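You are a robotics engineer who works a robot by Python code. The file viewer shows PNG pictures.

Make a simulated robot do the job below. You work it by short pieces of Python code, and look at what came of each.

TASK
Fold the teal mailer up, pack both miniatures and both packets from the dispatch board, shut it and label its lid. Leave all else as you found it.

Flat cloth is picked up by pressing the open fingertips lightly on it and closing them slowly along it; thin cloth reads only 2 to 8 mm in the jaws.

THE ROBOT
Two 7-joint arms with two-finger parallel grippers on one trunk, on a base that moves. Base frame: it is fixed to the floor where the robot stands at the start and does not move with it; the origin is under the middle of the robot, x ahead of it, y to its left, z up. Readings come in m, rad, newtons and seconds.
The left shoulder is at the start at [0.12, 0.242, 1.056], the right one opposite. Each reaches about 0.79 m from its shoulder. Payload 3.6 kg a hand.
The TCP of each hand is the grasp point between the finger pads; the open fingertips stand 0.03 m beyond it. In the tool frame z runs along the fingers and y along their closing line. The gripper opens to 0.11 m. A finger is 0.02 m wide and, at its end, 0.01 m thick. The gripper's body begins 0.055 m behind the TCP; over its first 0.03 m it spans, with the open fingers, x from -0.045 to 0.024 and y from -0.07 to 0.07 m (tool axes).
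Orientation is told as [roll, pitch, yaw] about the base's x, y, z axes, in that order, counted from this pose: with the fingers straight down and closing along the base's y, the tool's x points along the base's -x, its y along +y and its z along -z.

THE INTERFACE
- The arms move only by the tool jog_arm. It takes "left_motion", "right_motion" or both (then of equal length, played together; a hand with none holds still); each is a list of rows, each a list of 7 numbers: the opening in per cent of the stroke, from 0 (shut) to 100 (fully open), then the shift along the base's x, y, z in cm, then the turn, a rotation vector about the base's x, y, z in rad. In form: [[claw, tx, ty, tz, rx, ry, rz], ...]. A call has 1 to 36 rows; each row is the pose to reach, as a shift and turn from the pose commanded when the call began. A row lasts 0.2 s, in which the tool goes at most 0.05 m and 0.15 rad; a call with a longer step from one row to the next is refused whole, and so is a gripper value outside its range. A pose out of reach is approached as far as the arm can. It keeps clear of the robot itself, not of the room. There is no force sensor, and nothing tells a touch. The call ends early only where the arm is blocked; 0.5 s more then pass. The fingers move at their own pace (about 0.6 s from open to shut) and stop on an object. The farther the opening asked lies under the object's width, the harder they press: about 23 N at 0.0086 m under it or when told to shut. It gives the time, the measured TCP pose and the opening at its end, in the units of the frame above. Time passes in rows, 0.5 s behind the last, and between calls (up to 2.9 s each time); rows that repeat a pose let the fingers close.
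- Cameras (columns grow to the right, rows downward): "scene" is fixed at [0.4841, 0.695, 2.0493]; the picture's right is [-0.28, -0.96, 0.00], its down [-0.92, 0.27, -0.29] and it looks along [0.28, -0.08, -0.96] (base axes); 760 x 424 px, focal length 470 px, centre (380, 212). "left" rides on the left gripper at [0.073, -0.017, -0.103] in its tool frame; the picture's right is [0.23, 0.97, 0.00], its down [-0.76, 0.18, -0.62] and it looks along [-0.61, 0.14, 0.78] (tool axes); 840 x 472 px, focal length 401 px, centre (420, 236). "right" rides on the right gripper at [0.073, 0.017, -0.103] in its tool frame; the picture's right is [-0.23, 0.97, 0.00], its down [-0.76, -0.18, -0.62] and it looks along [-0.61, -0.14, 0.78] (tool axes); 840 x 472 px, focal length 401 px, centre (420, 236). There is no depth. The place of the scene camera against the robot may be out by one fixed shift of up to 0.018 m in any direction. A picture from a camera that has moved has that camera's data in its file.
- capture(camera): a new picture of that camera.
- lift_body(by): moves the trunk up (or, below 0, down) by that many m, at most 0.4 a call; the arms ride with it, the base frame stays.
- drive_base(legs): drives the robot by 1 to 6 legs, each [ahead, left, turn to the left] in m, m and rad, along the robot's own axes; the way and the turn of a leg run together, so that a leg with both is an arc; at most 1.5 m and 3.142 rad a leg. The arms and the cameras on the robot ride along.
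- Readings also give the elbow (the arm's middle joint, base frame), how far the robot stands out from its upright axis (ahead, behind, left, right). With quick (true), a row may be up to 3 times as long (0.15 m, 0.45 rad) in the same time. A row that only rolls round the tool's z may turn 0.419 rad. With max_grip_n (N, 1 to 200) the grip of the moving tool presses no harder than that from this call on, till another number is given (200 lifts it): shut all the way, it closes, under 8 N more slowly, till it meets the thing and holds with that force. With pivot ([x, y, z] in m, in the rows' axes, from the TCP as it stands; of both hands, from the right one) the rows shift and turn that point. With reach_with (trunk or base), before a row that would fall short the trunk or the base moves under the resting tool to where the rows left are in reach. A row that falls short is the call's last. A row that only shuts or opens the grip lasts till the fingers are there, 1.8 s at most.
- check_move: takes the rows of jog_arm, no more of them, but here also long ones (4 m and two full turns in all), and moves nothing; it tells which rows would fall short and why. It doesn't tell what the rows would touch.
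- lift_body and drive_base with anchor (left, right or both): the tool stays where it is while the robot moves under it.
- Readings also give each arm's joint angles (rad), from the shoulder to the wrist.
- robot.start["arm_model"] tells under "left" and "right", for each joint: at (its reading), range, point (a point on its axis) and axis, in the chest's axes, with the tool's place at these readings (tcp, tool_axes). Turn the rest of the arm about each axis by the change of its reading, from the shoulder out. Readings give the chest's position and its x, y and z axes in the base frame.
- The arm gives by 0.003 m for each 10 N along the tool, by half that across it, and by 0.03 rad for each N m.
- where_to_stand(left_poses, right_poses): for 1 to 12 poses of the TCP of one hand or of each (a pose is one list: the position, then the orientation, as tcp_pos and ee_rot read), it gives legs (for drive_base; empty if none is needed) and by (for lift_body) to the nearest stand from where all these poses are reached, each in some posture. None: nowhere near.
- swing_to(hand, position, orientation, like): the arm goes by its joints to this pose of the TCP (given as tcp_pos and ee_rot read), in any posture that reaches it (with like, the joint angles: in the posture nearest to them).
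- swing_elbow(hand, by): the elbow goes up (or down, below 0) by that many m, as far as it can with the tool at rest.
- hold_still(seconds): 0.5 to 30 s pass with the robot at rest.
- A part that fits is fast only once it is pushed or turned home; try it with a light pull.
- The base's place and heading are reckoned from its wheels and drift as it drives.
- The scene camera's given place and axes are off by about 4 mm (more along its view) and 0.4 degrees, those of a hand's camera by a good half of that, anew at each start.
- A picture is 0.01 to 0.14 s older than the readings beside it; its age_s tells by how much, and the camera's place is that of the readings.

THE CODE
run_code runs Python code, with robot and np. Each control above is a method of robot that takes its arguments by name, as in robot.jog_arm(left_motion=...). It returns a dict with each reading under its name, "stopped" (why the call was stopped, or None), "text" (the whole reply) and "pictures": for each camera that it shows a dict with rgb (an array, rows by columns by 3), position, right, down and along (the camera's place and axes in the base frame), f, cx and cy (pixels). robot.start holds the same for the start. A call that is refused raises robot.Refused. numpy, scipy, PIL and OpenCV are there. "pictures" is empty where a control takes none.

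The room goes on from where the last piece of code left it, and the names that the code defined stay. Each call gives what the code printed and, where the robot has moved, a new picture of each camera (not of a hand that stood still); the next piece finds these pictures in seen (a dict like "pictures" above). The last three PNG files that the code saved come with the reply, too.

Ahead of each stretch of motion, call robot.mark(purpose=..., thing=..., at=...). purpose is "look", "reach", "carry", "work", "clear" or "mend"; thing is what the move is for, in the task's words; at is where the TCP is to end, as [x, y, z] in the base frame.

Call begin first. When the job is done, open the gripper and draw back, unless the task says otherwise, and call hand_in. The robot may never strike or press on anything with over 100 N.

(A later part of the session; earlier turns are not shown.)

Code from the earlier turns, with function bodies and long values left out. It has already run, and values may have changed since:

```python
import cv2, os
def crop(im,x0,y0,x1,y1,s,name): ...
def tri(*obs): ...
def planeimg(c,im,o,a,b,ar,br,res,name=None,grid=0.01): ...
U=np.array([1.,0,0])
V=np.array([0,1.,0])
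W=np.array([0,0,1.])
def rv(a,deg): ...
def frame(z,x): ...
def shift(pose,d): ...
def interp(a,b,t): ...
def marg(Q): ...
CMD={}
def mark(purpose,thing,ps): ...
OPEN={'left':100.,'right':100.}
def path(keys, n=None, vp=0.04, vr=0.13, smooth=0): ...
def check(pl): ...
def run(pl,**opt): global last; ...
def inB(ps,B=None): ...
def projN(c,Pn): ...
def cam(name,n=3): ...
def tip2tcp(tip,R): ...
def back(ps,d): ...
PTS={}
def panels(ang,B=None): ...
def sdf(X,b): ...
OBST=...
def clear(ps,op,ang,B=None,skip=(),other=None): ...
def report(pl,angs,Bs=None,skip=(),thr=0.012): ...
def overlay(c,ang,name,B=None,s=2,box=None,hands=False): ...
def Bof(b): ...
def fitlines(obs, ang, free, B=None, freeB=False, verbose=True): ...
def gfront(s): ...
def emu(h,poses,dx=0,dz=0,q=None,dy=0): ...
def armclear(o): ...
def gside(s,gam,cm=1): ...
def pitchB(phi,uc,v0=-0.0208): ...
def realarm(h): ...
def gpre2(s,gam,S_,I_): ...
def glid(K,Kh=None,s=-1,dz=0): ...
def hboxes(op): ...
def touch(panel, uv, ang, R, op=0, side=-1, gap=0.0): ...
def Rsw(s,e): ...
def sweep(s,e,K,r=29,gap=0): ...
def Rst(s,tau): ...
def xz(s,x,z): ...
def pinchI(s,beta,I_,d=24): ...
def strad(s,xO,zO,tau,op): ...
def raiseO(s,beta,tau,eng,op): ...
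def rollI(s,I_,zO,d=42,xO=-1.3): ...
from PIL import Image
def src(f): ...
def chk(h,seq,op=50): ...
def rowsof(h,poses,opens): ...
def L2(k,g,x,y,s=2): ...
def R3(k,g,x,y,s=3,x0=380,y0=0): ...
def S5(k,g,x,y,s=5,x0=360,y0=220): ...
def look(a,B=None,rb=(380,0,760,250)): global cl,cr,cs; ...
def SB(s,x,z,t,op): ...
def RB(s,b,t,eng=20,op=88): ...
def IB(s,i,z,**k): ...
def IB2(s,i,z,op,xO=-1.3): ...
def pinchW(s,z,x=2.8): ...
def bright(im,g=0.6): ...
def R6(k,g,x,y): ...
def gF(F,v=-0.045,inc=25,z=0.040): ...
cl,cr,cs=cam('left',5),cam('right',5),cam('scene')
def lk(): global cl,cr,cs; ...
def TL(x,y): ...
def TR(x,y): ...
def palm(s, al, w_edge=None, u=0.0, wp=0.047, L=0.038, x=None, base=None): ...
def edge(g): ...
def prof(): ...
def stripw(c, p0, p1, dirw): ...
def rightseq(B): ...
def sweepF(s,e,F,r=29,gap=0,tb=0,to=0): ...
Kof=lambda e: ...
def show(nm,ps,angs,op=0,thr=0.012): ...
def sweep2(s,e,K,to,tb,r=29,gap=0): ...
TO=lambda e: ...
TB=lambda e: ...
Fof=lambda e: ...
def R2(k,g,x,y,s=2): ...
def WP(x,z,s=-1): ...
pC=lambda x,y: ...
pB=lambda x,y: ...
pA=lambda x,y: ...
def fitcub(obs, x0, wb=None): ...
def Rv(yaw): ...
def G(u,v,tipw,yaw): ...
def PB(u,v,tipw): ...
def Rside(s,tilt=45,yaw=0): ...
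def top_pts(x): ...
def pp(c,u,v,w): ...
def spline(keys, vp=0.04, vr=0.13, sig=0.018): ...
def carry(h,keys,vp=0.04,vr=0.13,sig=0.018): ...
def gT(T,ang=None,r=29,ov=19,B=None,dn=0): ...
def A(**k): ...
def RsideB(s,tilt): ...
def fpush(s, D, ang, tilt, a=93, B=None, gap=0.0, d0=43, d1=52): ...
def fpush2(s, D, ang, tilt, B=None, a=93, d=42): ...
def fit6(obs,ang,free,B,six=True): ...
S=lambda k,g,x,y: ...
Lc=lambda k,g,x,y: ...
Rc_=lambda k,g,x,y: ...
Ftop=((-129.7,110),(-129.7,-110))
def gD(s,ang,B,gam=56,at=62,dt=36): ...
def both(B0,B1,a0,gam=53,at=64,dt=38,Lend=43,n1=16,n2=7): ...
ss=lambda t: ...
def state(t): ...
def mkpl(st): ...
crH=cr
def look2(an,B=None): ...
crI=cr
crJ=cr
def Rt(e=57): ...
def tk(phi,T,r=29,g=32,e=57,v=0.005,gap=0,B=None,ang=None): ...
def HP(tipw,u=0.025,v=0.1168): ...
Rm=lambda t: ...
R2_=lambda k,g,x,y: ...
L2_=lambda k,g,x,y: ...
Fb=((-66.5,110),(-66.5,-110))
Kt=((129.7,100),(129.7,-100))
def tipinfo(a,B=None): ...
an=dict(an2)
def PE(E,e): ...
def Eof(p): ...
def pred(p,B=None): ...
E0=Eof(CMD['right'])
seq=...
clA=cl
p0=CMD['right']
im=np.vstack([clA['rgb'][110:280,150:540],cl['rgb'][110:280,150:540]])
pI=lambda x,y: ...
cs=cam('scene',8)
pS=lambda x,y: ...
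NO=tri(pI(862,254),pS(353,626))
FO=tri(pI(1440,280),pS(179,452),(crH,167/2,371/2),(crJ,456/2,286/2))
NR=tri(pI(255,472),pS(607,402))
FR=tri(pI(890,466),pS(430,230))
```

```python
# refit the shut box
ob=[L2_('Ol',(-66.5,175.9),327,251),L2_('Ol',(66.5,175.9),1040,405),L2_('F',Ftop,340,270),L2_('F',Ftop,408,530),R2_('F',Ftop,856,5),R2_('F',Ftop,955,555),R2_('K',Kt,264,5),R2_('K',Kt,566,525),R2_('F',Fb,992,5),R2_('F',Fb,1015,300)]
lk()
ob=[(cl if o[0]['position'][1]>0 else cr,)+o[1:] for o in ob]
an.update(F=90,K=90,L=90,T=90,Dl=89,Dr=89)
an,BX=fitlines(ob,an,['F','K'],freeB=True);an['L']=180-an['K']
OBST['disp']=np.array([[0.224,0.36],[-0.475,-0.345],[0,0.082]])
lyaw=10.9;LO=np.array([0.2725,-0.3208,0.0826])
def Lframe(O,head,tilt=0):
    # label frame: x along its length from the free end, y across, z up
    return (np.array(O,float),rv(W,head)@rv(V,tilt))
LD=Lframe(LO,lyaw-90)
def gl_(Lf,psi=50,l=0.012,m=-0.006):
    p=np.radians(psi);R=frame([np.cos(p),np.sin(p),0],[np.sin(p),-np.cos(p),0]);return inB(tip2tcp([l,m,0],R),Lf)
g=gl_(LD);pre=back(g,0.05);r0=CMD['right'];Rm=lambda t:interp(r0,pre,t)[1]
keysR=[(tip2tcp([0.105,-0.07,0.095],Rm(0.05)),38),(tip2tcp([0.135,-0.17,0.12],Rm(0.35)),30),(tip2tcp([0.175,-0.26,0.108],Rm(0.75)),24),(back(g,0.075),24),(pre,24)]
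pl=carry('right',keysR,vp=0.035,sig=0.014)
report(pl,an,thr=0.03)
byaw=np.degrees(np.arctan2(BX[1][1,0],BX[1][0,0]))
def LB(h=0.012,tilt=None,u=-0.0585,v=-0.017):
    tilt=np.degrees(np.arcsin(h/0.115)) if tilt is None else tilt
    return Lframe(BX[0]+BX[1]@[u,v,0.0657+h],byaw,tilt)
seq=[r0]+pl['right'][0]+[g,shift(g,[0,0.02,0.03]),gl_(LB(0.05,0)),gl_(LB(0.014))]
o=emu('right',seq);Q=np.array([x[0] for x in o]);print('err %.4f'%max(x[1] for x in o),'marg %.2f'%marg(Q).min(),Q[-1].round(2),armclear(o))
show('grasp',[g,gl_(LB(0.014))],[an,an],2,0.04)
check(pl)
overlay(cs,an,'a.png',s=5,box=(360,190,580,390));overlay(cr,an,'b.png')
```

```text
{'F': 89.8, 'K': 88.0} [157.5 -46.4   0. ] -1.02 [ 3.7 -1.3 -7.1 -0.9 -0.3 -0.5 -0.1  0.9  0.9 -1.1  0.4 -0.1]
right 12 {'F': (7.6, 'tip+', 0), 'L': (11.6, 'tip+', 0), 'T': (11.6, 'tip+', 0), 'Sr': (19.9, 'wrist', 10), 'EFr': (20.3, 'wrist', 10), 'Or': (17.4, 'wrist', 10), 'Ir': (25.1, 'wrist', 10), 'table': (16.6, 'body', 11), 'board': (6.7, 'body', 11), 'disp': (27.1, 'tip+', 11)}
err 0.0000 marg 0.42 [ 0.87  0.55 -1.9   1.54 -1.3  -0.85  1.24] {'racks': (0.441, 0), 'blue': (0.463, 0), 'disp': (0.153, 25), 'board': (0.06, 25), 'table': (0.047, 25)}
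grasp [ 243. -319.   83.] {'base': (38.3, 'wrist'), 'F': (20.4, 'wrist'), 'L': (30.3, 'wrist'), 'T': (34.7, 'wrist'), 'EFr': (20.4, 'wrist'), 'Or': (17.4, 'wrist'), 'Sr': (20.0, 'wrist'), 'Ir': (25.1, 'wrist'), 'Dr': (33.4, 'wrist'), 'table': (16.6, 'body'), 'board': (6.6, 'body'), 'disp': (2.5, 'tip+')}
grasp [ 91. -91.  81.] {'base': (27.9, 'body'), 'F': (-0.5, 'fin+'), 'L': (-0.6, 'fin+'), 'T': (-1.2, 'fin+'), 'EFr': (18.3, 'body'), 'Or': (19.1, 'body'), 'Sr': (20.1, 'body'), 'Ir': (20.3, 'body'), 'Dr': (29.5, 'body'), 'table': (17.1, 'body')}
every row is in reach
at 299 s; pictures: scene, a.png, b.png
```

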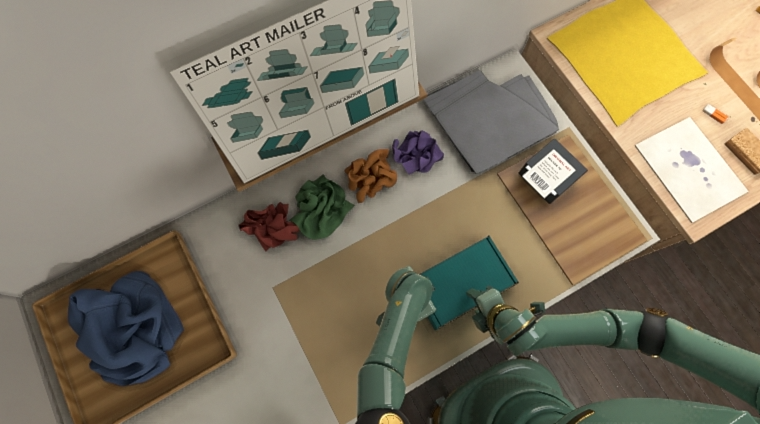

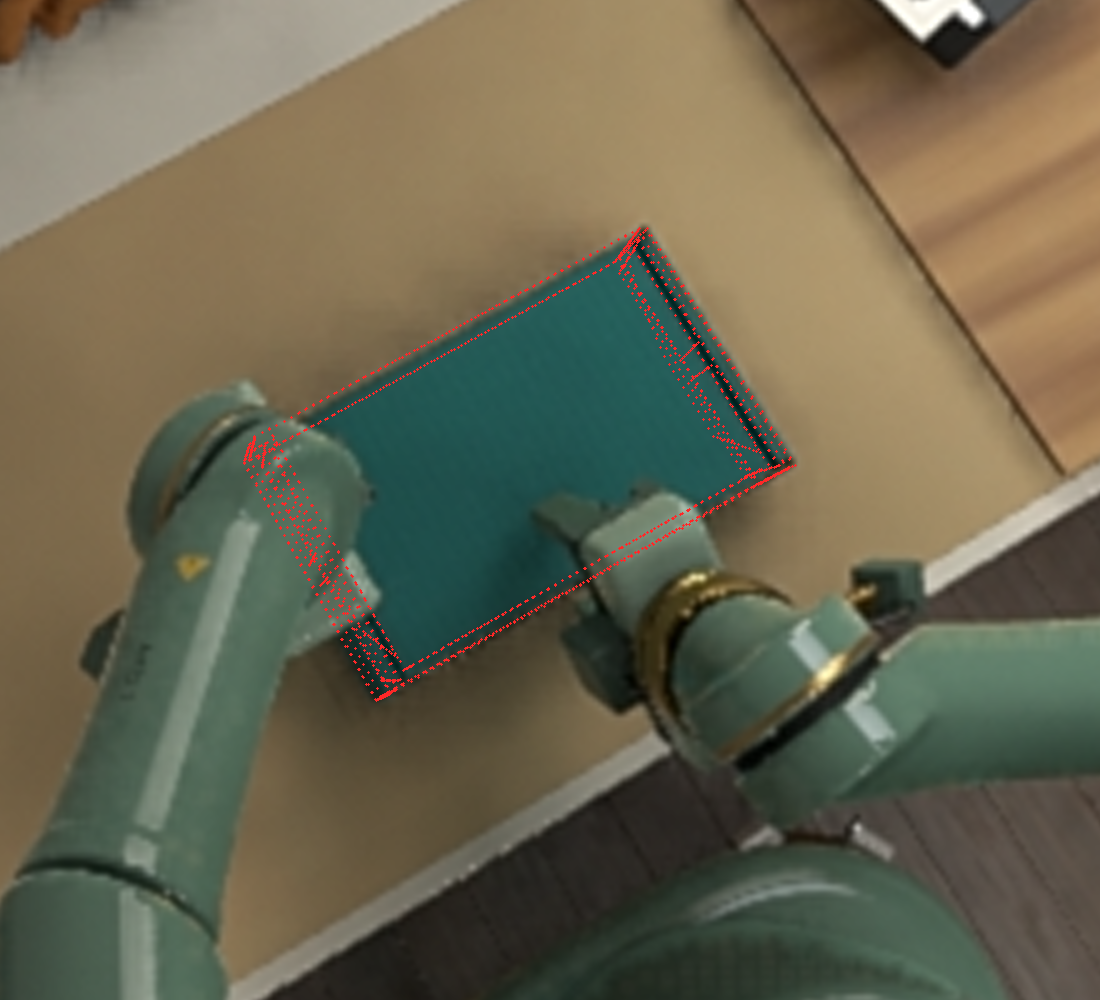

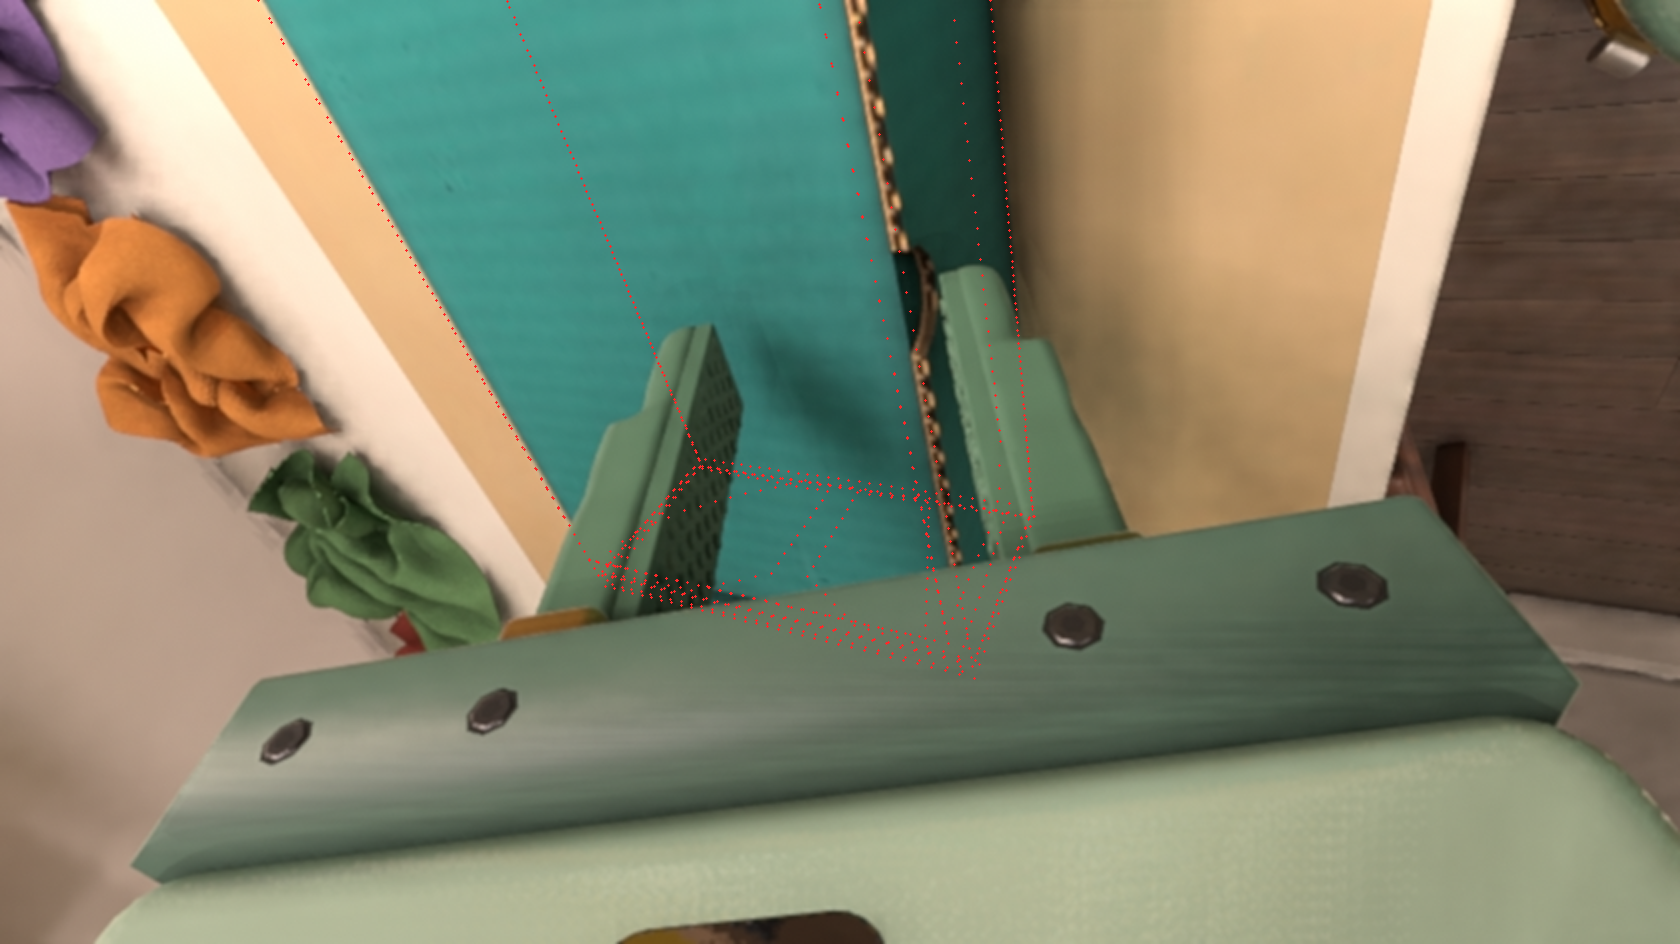

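```python
for psi,m in [(50,-0.006),(50,-0.016),(53,-0.012),(50,-0.022),(47,-0.022),(54,-0.02)]:
    g=gl_(LD,psi,m=m);c1=clear(g,20,an);g2=gl_(LB(0.016,u=-0.0555),psi,m=m);c2=clear(g2,1,an,skip=('L','T'))
    hb=hboxes(1);T_=panels(an);X=np.vstack([PTS[k]@T_[k][1].T+T_[k][0] for k in ('F','Or','Sr')]);Y=(X-g2[0])@g2[1]
    print(psi,m,'disp:',round(c1['Or'][0]*1000),round(c1['F'][0]*1000),'box:',{k:round(float(sdf(Y,b).min()*1000-1),1) for k,b in hb.items() if sdf(Y,b).min()<0.025})
```

```text
50 -0.006 disp: 17 20 box: {'body': 14.4, 'tip+': 7.1, 'fin+': 2.6, 'brk+': 15.3, 'tip-': 18.2, 'fin-': 18.2}
50 -0.016 disp: 24 27 box: {'body': 14.1, 'tip+': 7.1, 'fin+': 2.6, 'brk+': 15.3, 'tip-': 18.2, 'fin-': 18.2}
53 -0.012 disp: 34 37 box: {'body': 10.0, 'tip+': 7.1, 'fin+': 2.6, 'brk+': 12.0, 'tip-': 18.2, 'fin-': 18.2, 'brk-': 22.1}
50 -0.022 disp: 28 31 box: {'body': 15.4, 'tip+': 7.1, 'fin+': 2.6, 'brk+': 15.3, 'tip-': 18.2, 'fin-': 18.2}
47 -0.022 disp: 16 18 box: {'body': 18.8, 'tip+': 7.1, 'fin+': 2.6, 'brk+': 18.5, 'tip-': 18.2, 'fin-': 18.2}
54 -0.02 disp: 42 46 box: {'body': 10.5, 'tip+': 7.1, 'fin+': 2.6, 'brk+': 10.9, 'tip-': 18.2, 'fin-': 18.2, 'brk-': 21.5}
at 299 s; pictures: none, as the robot has not moved
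```

```python
PSI,MM=52,-0.016
g=gl_(LD,PSI,m=MM);pre=back(g,0.045);r0=CMD['right'];Rm=lambda t:interp(r0,pre,t)[1]
keysR=[(tip2tcp([0.103,-0.065,0.10],Rm(0.03)),38),(tip2tcp([0.13,-0.17,0.125],Rm(0.33)),30),(tip2tcp([0.17,-0.268,0.11],Rm(0.75)),24),(back(g,0.072),24),(pre,24)]
lh=HP(0.098,u=0.046,v=0.06)
pr=carry('right',keysR,vp=0.033,sig=0.014);n=len(pr['right'][0])
plL=path({'left':spline([(CMD['left'],0),(shift(CMD['left'],[0,0,0.022]),0),(lh,0)],sig=0.01)},n=8)
pl={'right':pr['right'],'left':(plL['left'][0]+[lh]*(n-8),[0]*n)}
report(pl,an,thr=0.03)
mark('reach','label',g)
run(pl)
lk()
def drawlab(c,Lf,name,s=2):
    im=cv2.resize(c['rgb'],None,fx=s,fy=s,interpolation=cv2.INTER_CUBIC);Pn=np.array([[0,-0.038,0],[0.115,-0.038,0],[0.115,0.038,0],[0,0.038,0]])@Lf[1].T+Lf[0]
    for a,b in zip(Pn,np.roll(Pn,-1,0)):
        uv,z=projN(c,a+(b-a)*np.linspace(0,1,30)[:,None])
        for q in uv[z>0.02]:
            if abs(q).max()<5000: cv2.circle(im,(int(q[0]*s),int(q[1]*s)),2,(255,0,0),-1)
    Image.fromarray(im).save(name)
drawlab(cr,LD,'a.png')
```

```text
right 13 {'F': (9.0, 'tip+', 0), 'L': (13.0, 'tip+', 0), 'T': (13.0, 'tip+', 0), 'table': (16.6, 'body', 12), 'board': (6.6, 'body', 12), 'disp': (23.1, 'tip+', 12)}
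left 13 {'L': (8.0, 'tip-', 0), 'EFl': (29.7, 'tip-', 0), 'EKl': (7.8, 'tip+', 0), 'Ol': (3.1, 'tip-', 0), 'Sl': (3.6, 'tip-', 0), 'Il': (4.6, 'tip-', 0), 'Dl': (8.0, 'tip-', 0)}
right t 302.0 [ 192.7 -300.5   81. ] err mm [ 0.4  1.  -1.6] deg [-0.  -0.   0.4] open 0.0267 q [ 0.55  0.4  -1.27  1.28 -0.47 -1.69  0.95] elbow [-0.14 -0.41  0.22]
left t 302.0 [205.3  18.6 128.5] err mm [0.6 0.6 1. ] deg [-0.1  0.   0.4] open 0.0 q [ 1.57  0.25 -2.08  1.13  2.2  -1.11 -0.5 ] elbow [0.02 0.23 0.45]
at 302 s; pictures: scene, right, left, a.png
```

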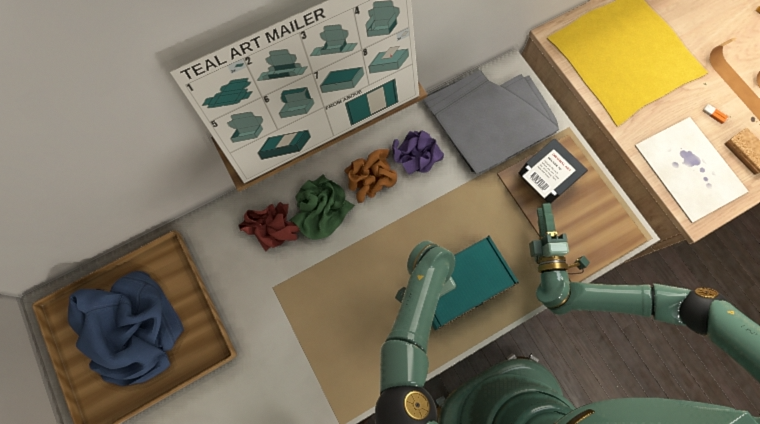

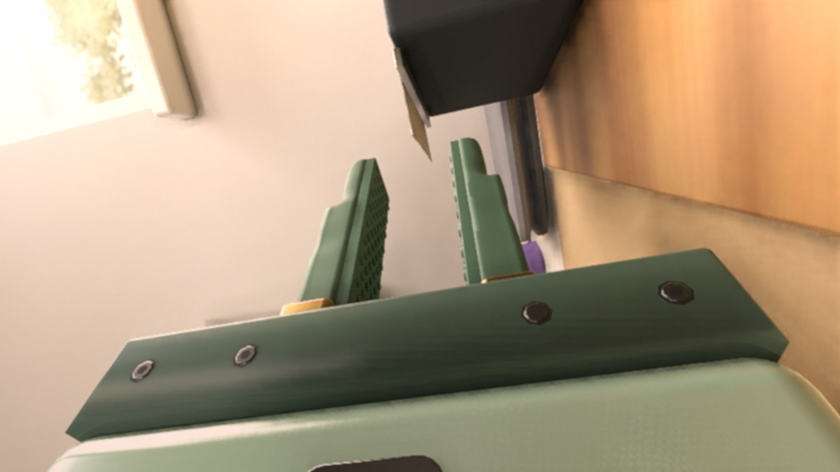

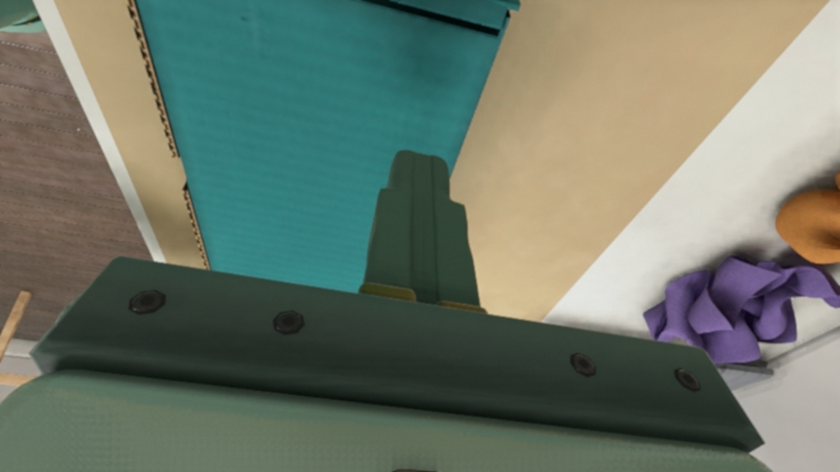

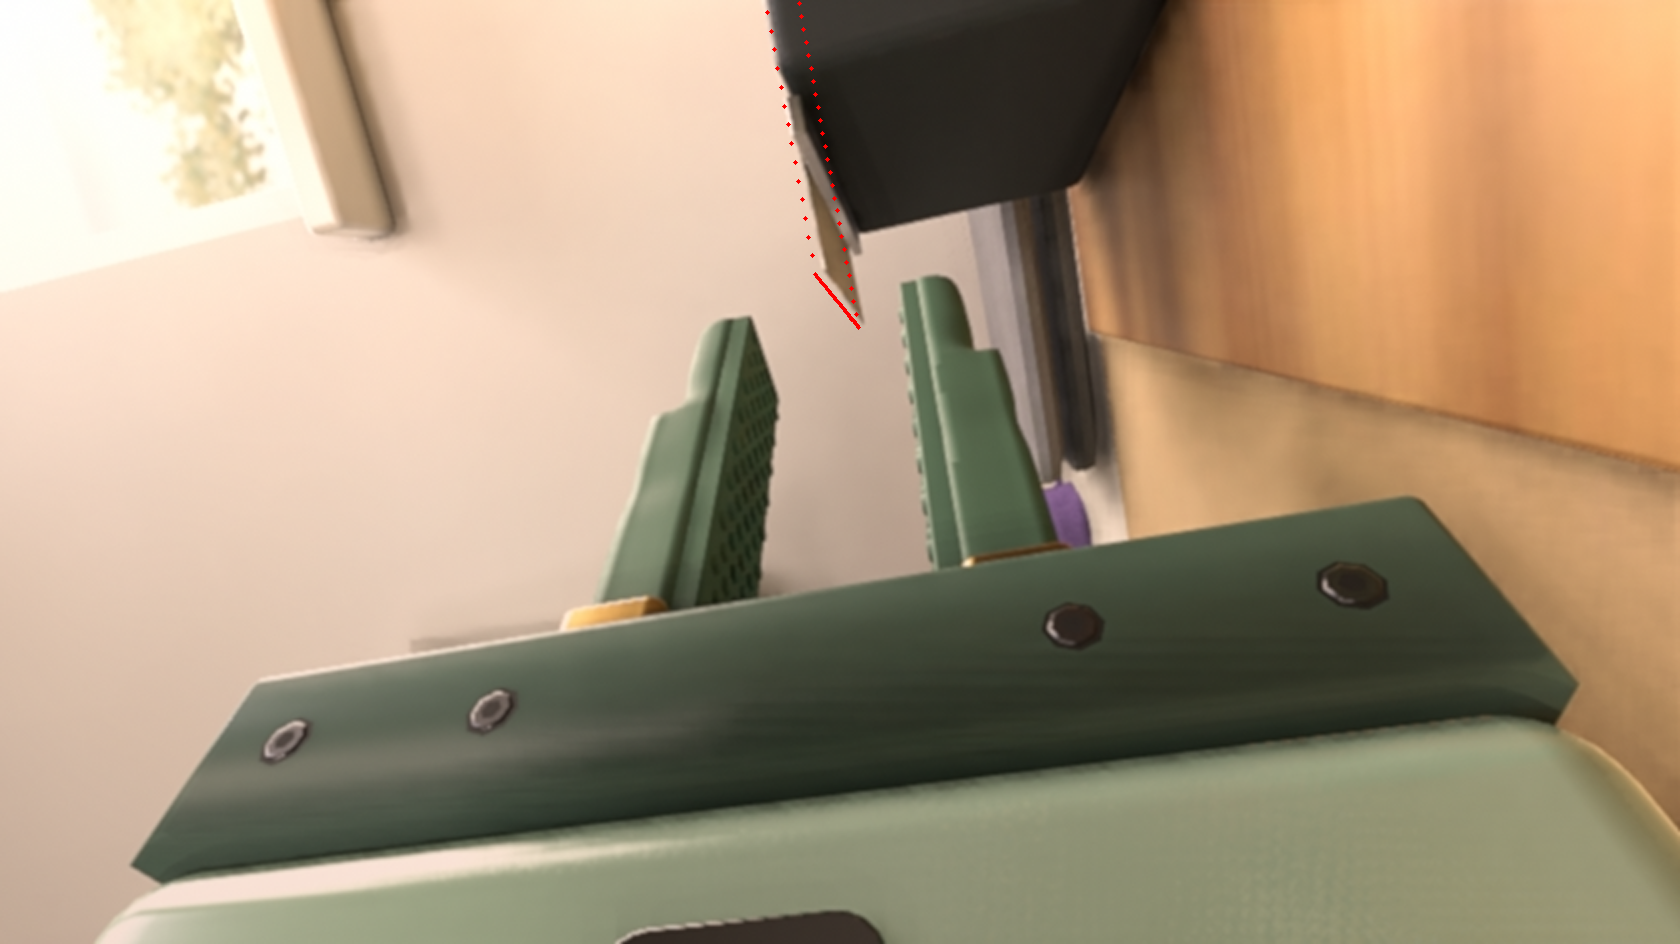

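```python
crK=cr
run({'right':([back(g,0.035),back(g,0.018),back(g,0.005),g,g],[24,24,18,14,0])})
lk()
drawlab(cr,LD,'a.png');crop(cs['rgb'],500,120,620,240,8,'b.png')
```

```text
right t 303.9 [ 234.4 -321.2   84.6] err mm [2.  0.7 2. ] deg [-0.3  0.1  0.2] open 0.0003 q [ 0.65  0.39 -1.32  1.13 -0.45 -1.58  0.97] elbow [-0.12 -0.4   0.24]
at 304 s; pictures: scene, right, a.png, b.png
```

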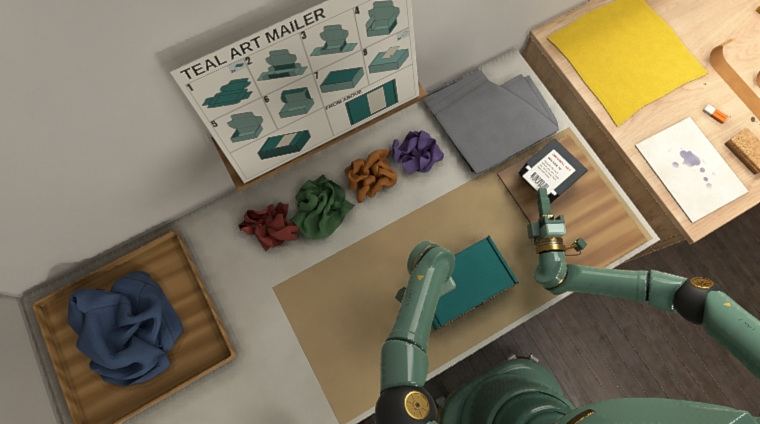

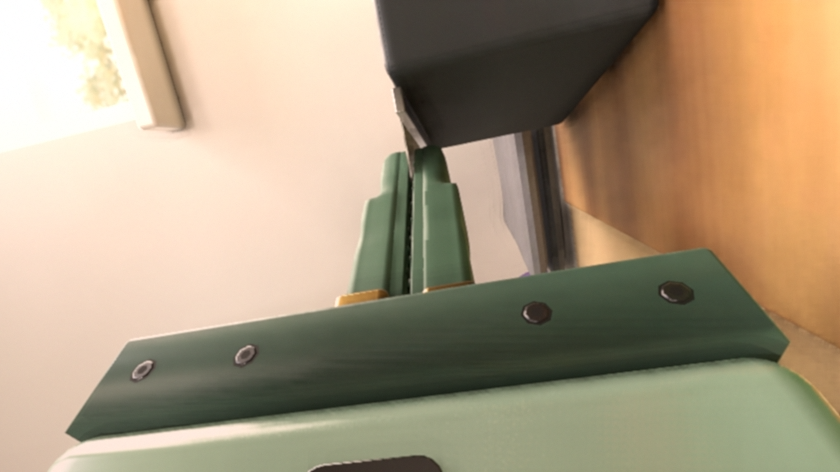

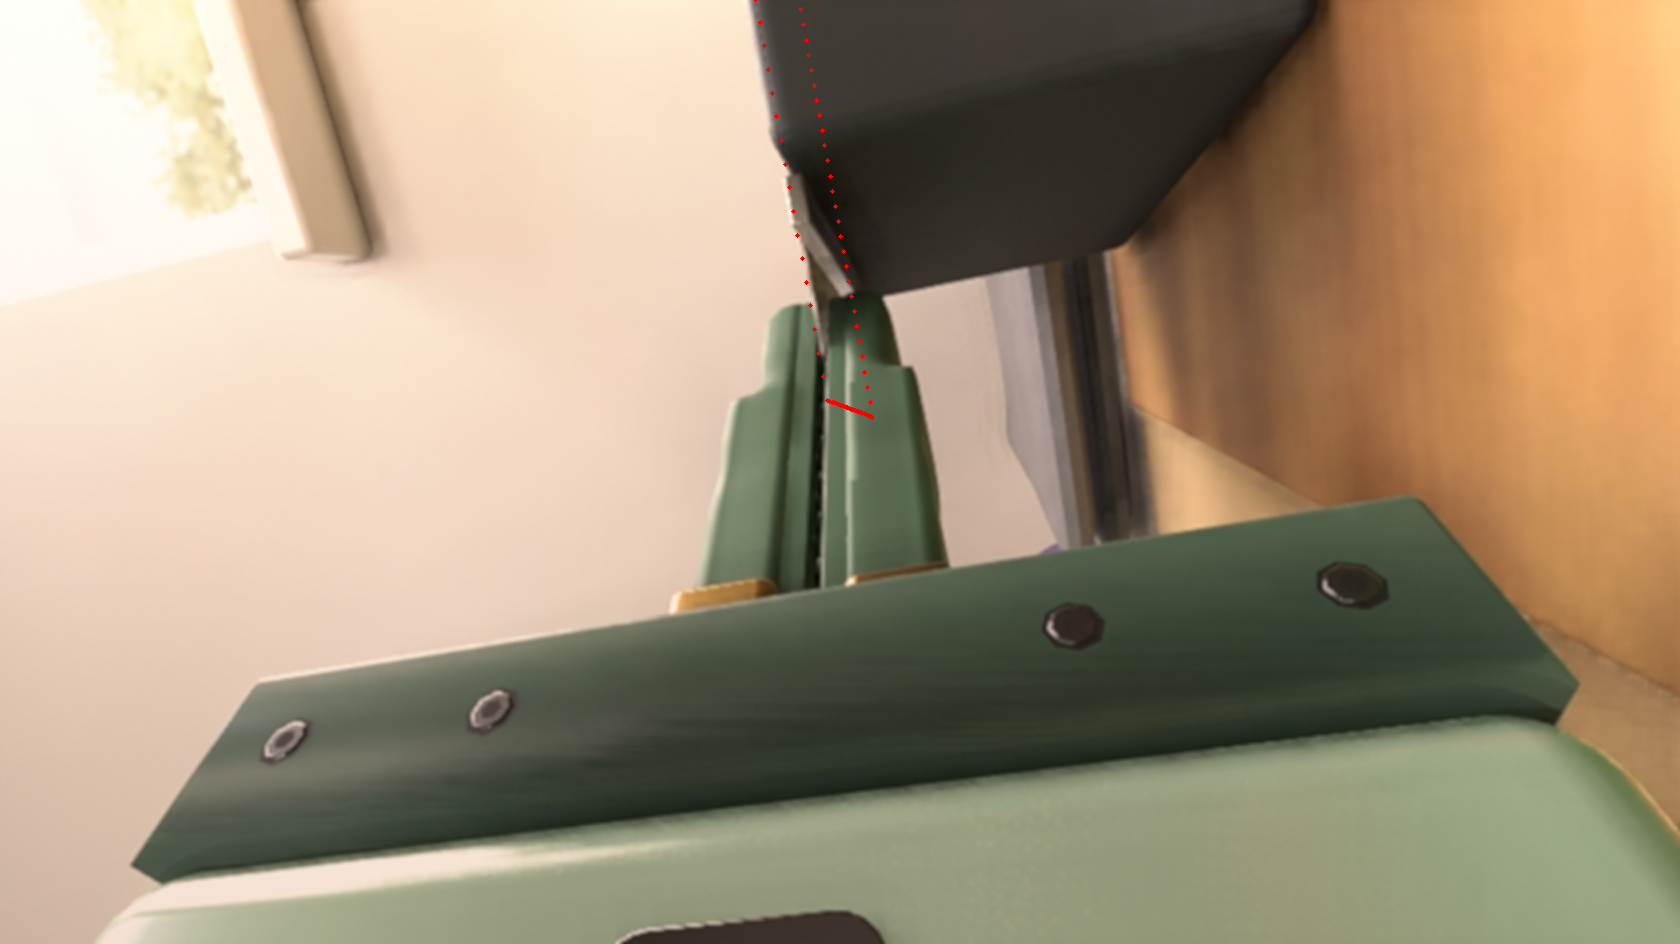

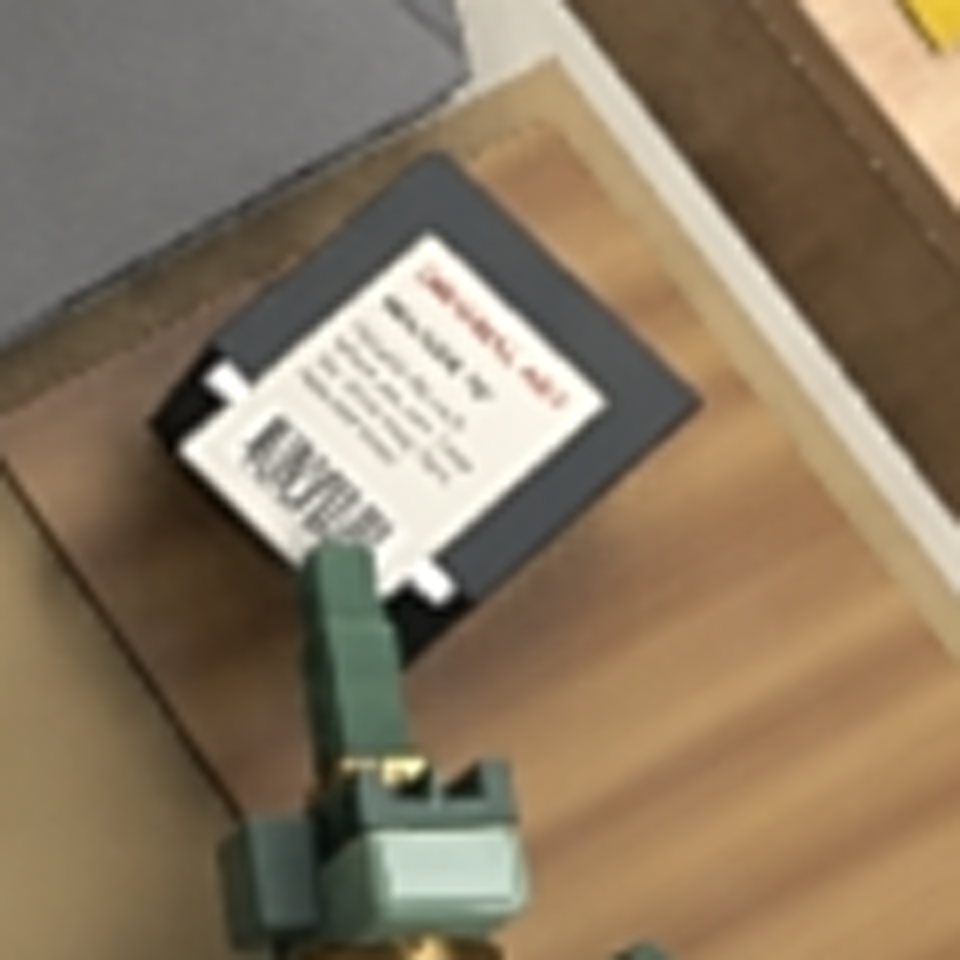

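```python
ell=LD[1][:,0]
def Lsh(Lf,d): return (Lf[0]+np.array(d),Lf[1])
offs=[-ell*a/1000+W*b/1000 for a,b in [(1.5,0.7),(4,2),(8,5),(13,10),(18,16),(21,20)]]
L1=Lsh(LD,offs[-1])
mark('carry','label',gl_(LB(0.016,u=-0.0555),PSI,m=MM))
run({'right':([gl_(Lsh(LD,o_),PSI,m=MM) for o_ in offs],[0]*len(offs))})
lk()
drawlab(cr,L1,'a.png');crop(cs['rgb'],490,120,610,240,8,'b.png')
```

```text
right t 305.3 [ 228.5 -301.4  101.2] err mm [ 0.1 -0.  -1.4] deg [0.1 0.3 0.1] open 0.0003 q [ 0.64  0.39 -1.29  1.23 -0.42 -1.64  0.9 ] elbow [-0.12 -0.4   0.24]
at 305 s; pictures: scene, right, a.png, b.png
```

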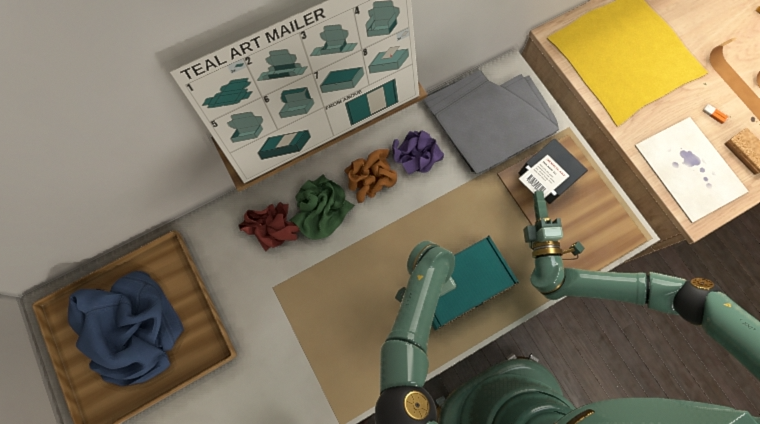

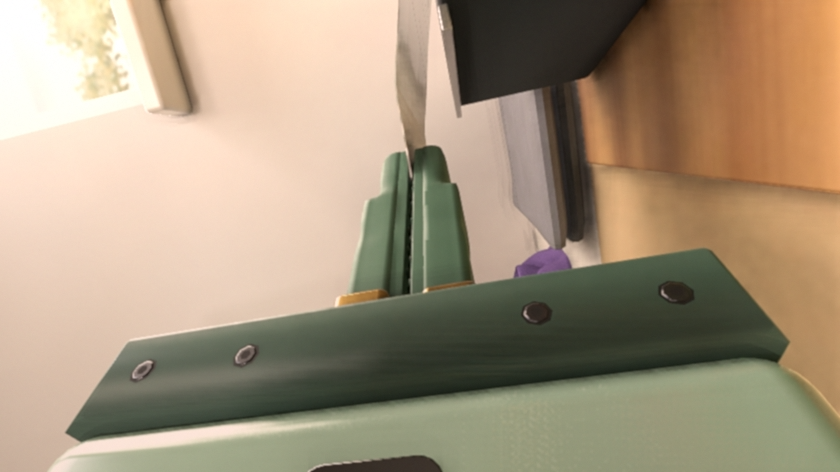

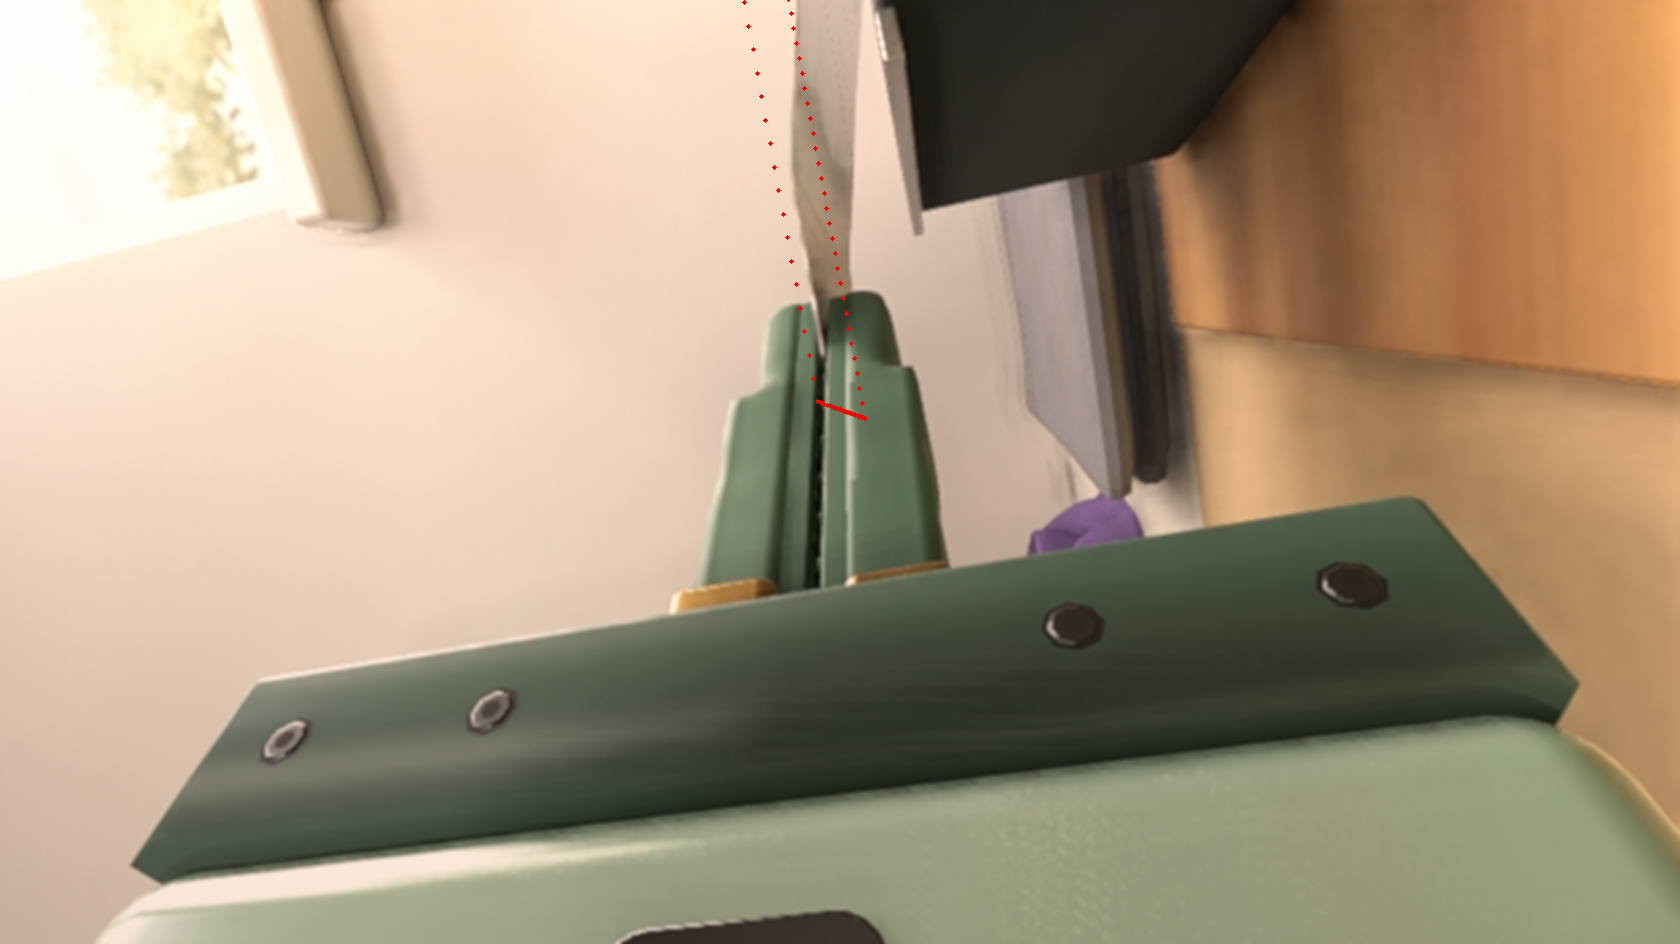

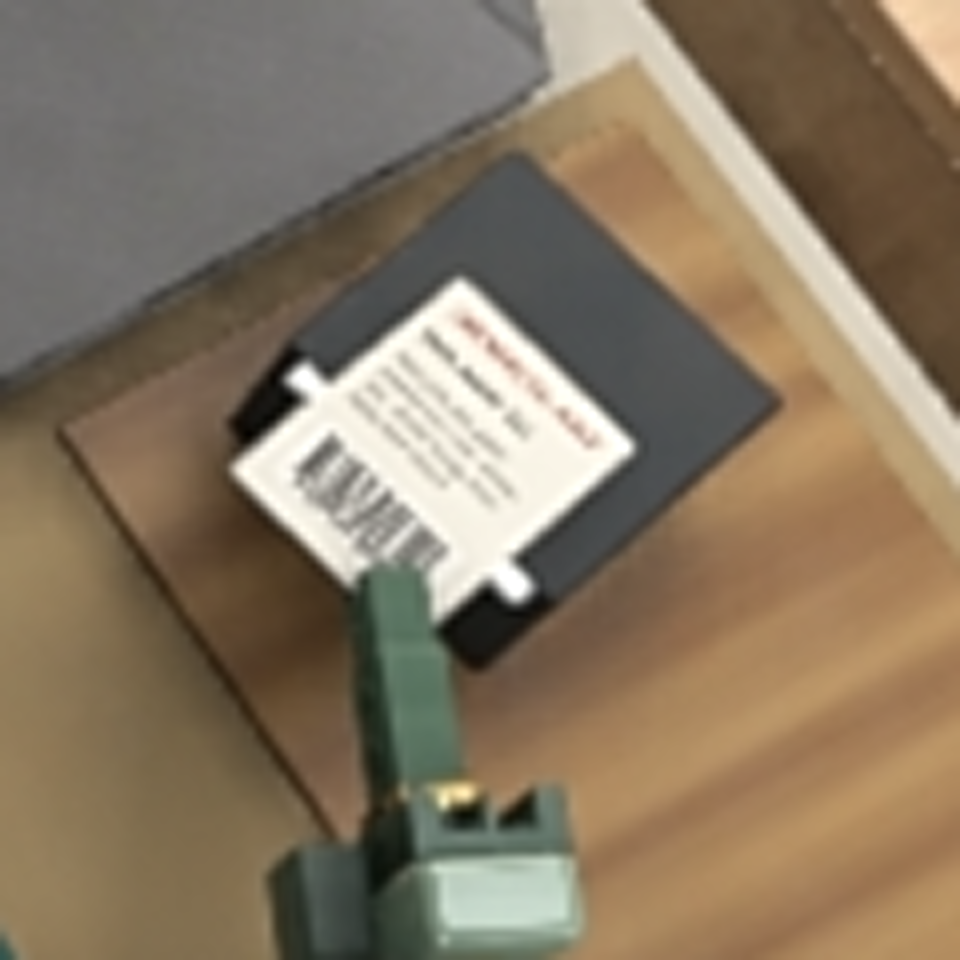

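```python
Lmid=Lframe([0.125,-0.20,0.155],-15)
GL=lambda Lf:gl_(Lf,PSI,m=MM)
pl=carry('right',[(GL(Lframe([0.255,-0.285,0.135],-74)),0),(GL(Lframe([0.20,-0.245,0.156],-50)),0),(GL(Lmid),0)],vp=0.025,vr=0.1,sig=0.014)
report(pl,an,thr=0.03)
run(pl)
lk()
drawlab(cr,Lmid,'a.png');crop(cs['rgb'],450,180,590,320,7,'b.png');drawlab(cl,Lmid,'c.png')
```

```text
right 13 {'F': (22.6, 'wrist', 0), 'EFr': (22.8, 'wrist', 0), 'Or': (19.5, 'wrist', 0), 'Sr': (21.9, 'wrist', 0), 'Ir': (27.2, 'wrist', 0)}
right t 308.3 [ 109.8 -236.3  154.3] err mm [ 1.3  0.3 -0.7] deg [-0.2  0.  -0.1] open 0.0003 q [ 0.89  0.96 -1.8   1.83 -1.28 -0.92  1.19] elbow [-0.15 -0.55  0.34]
at 308 s; pictures: scene, right, a.png, b.png, c.png
```

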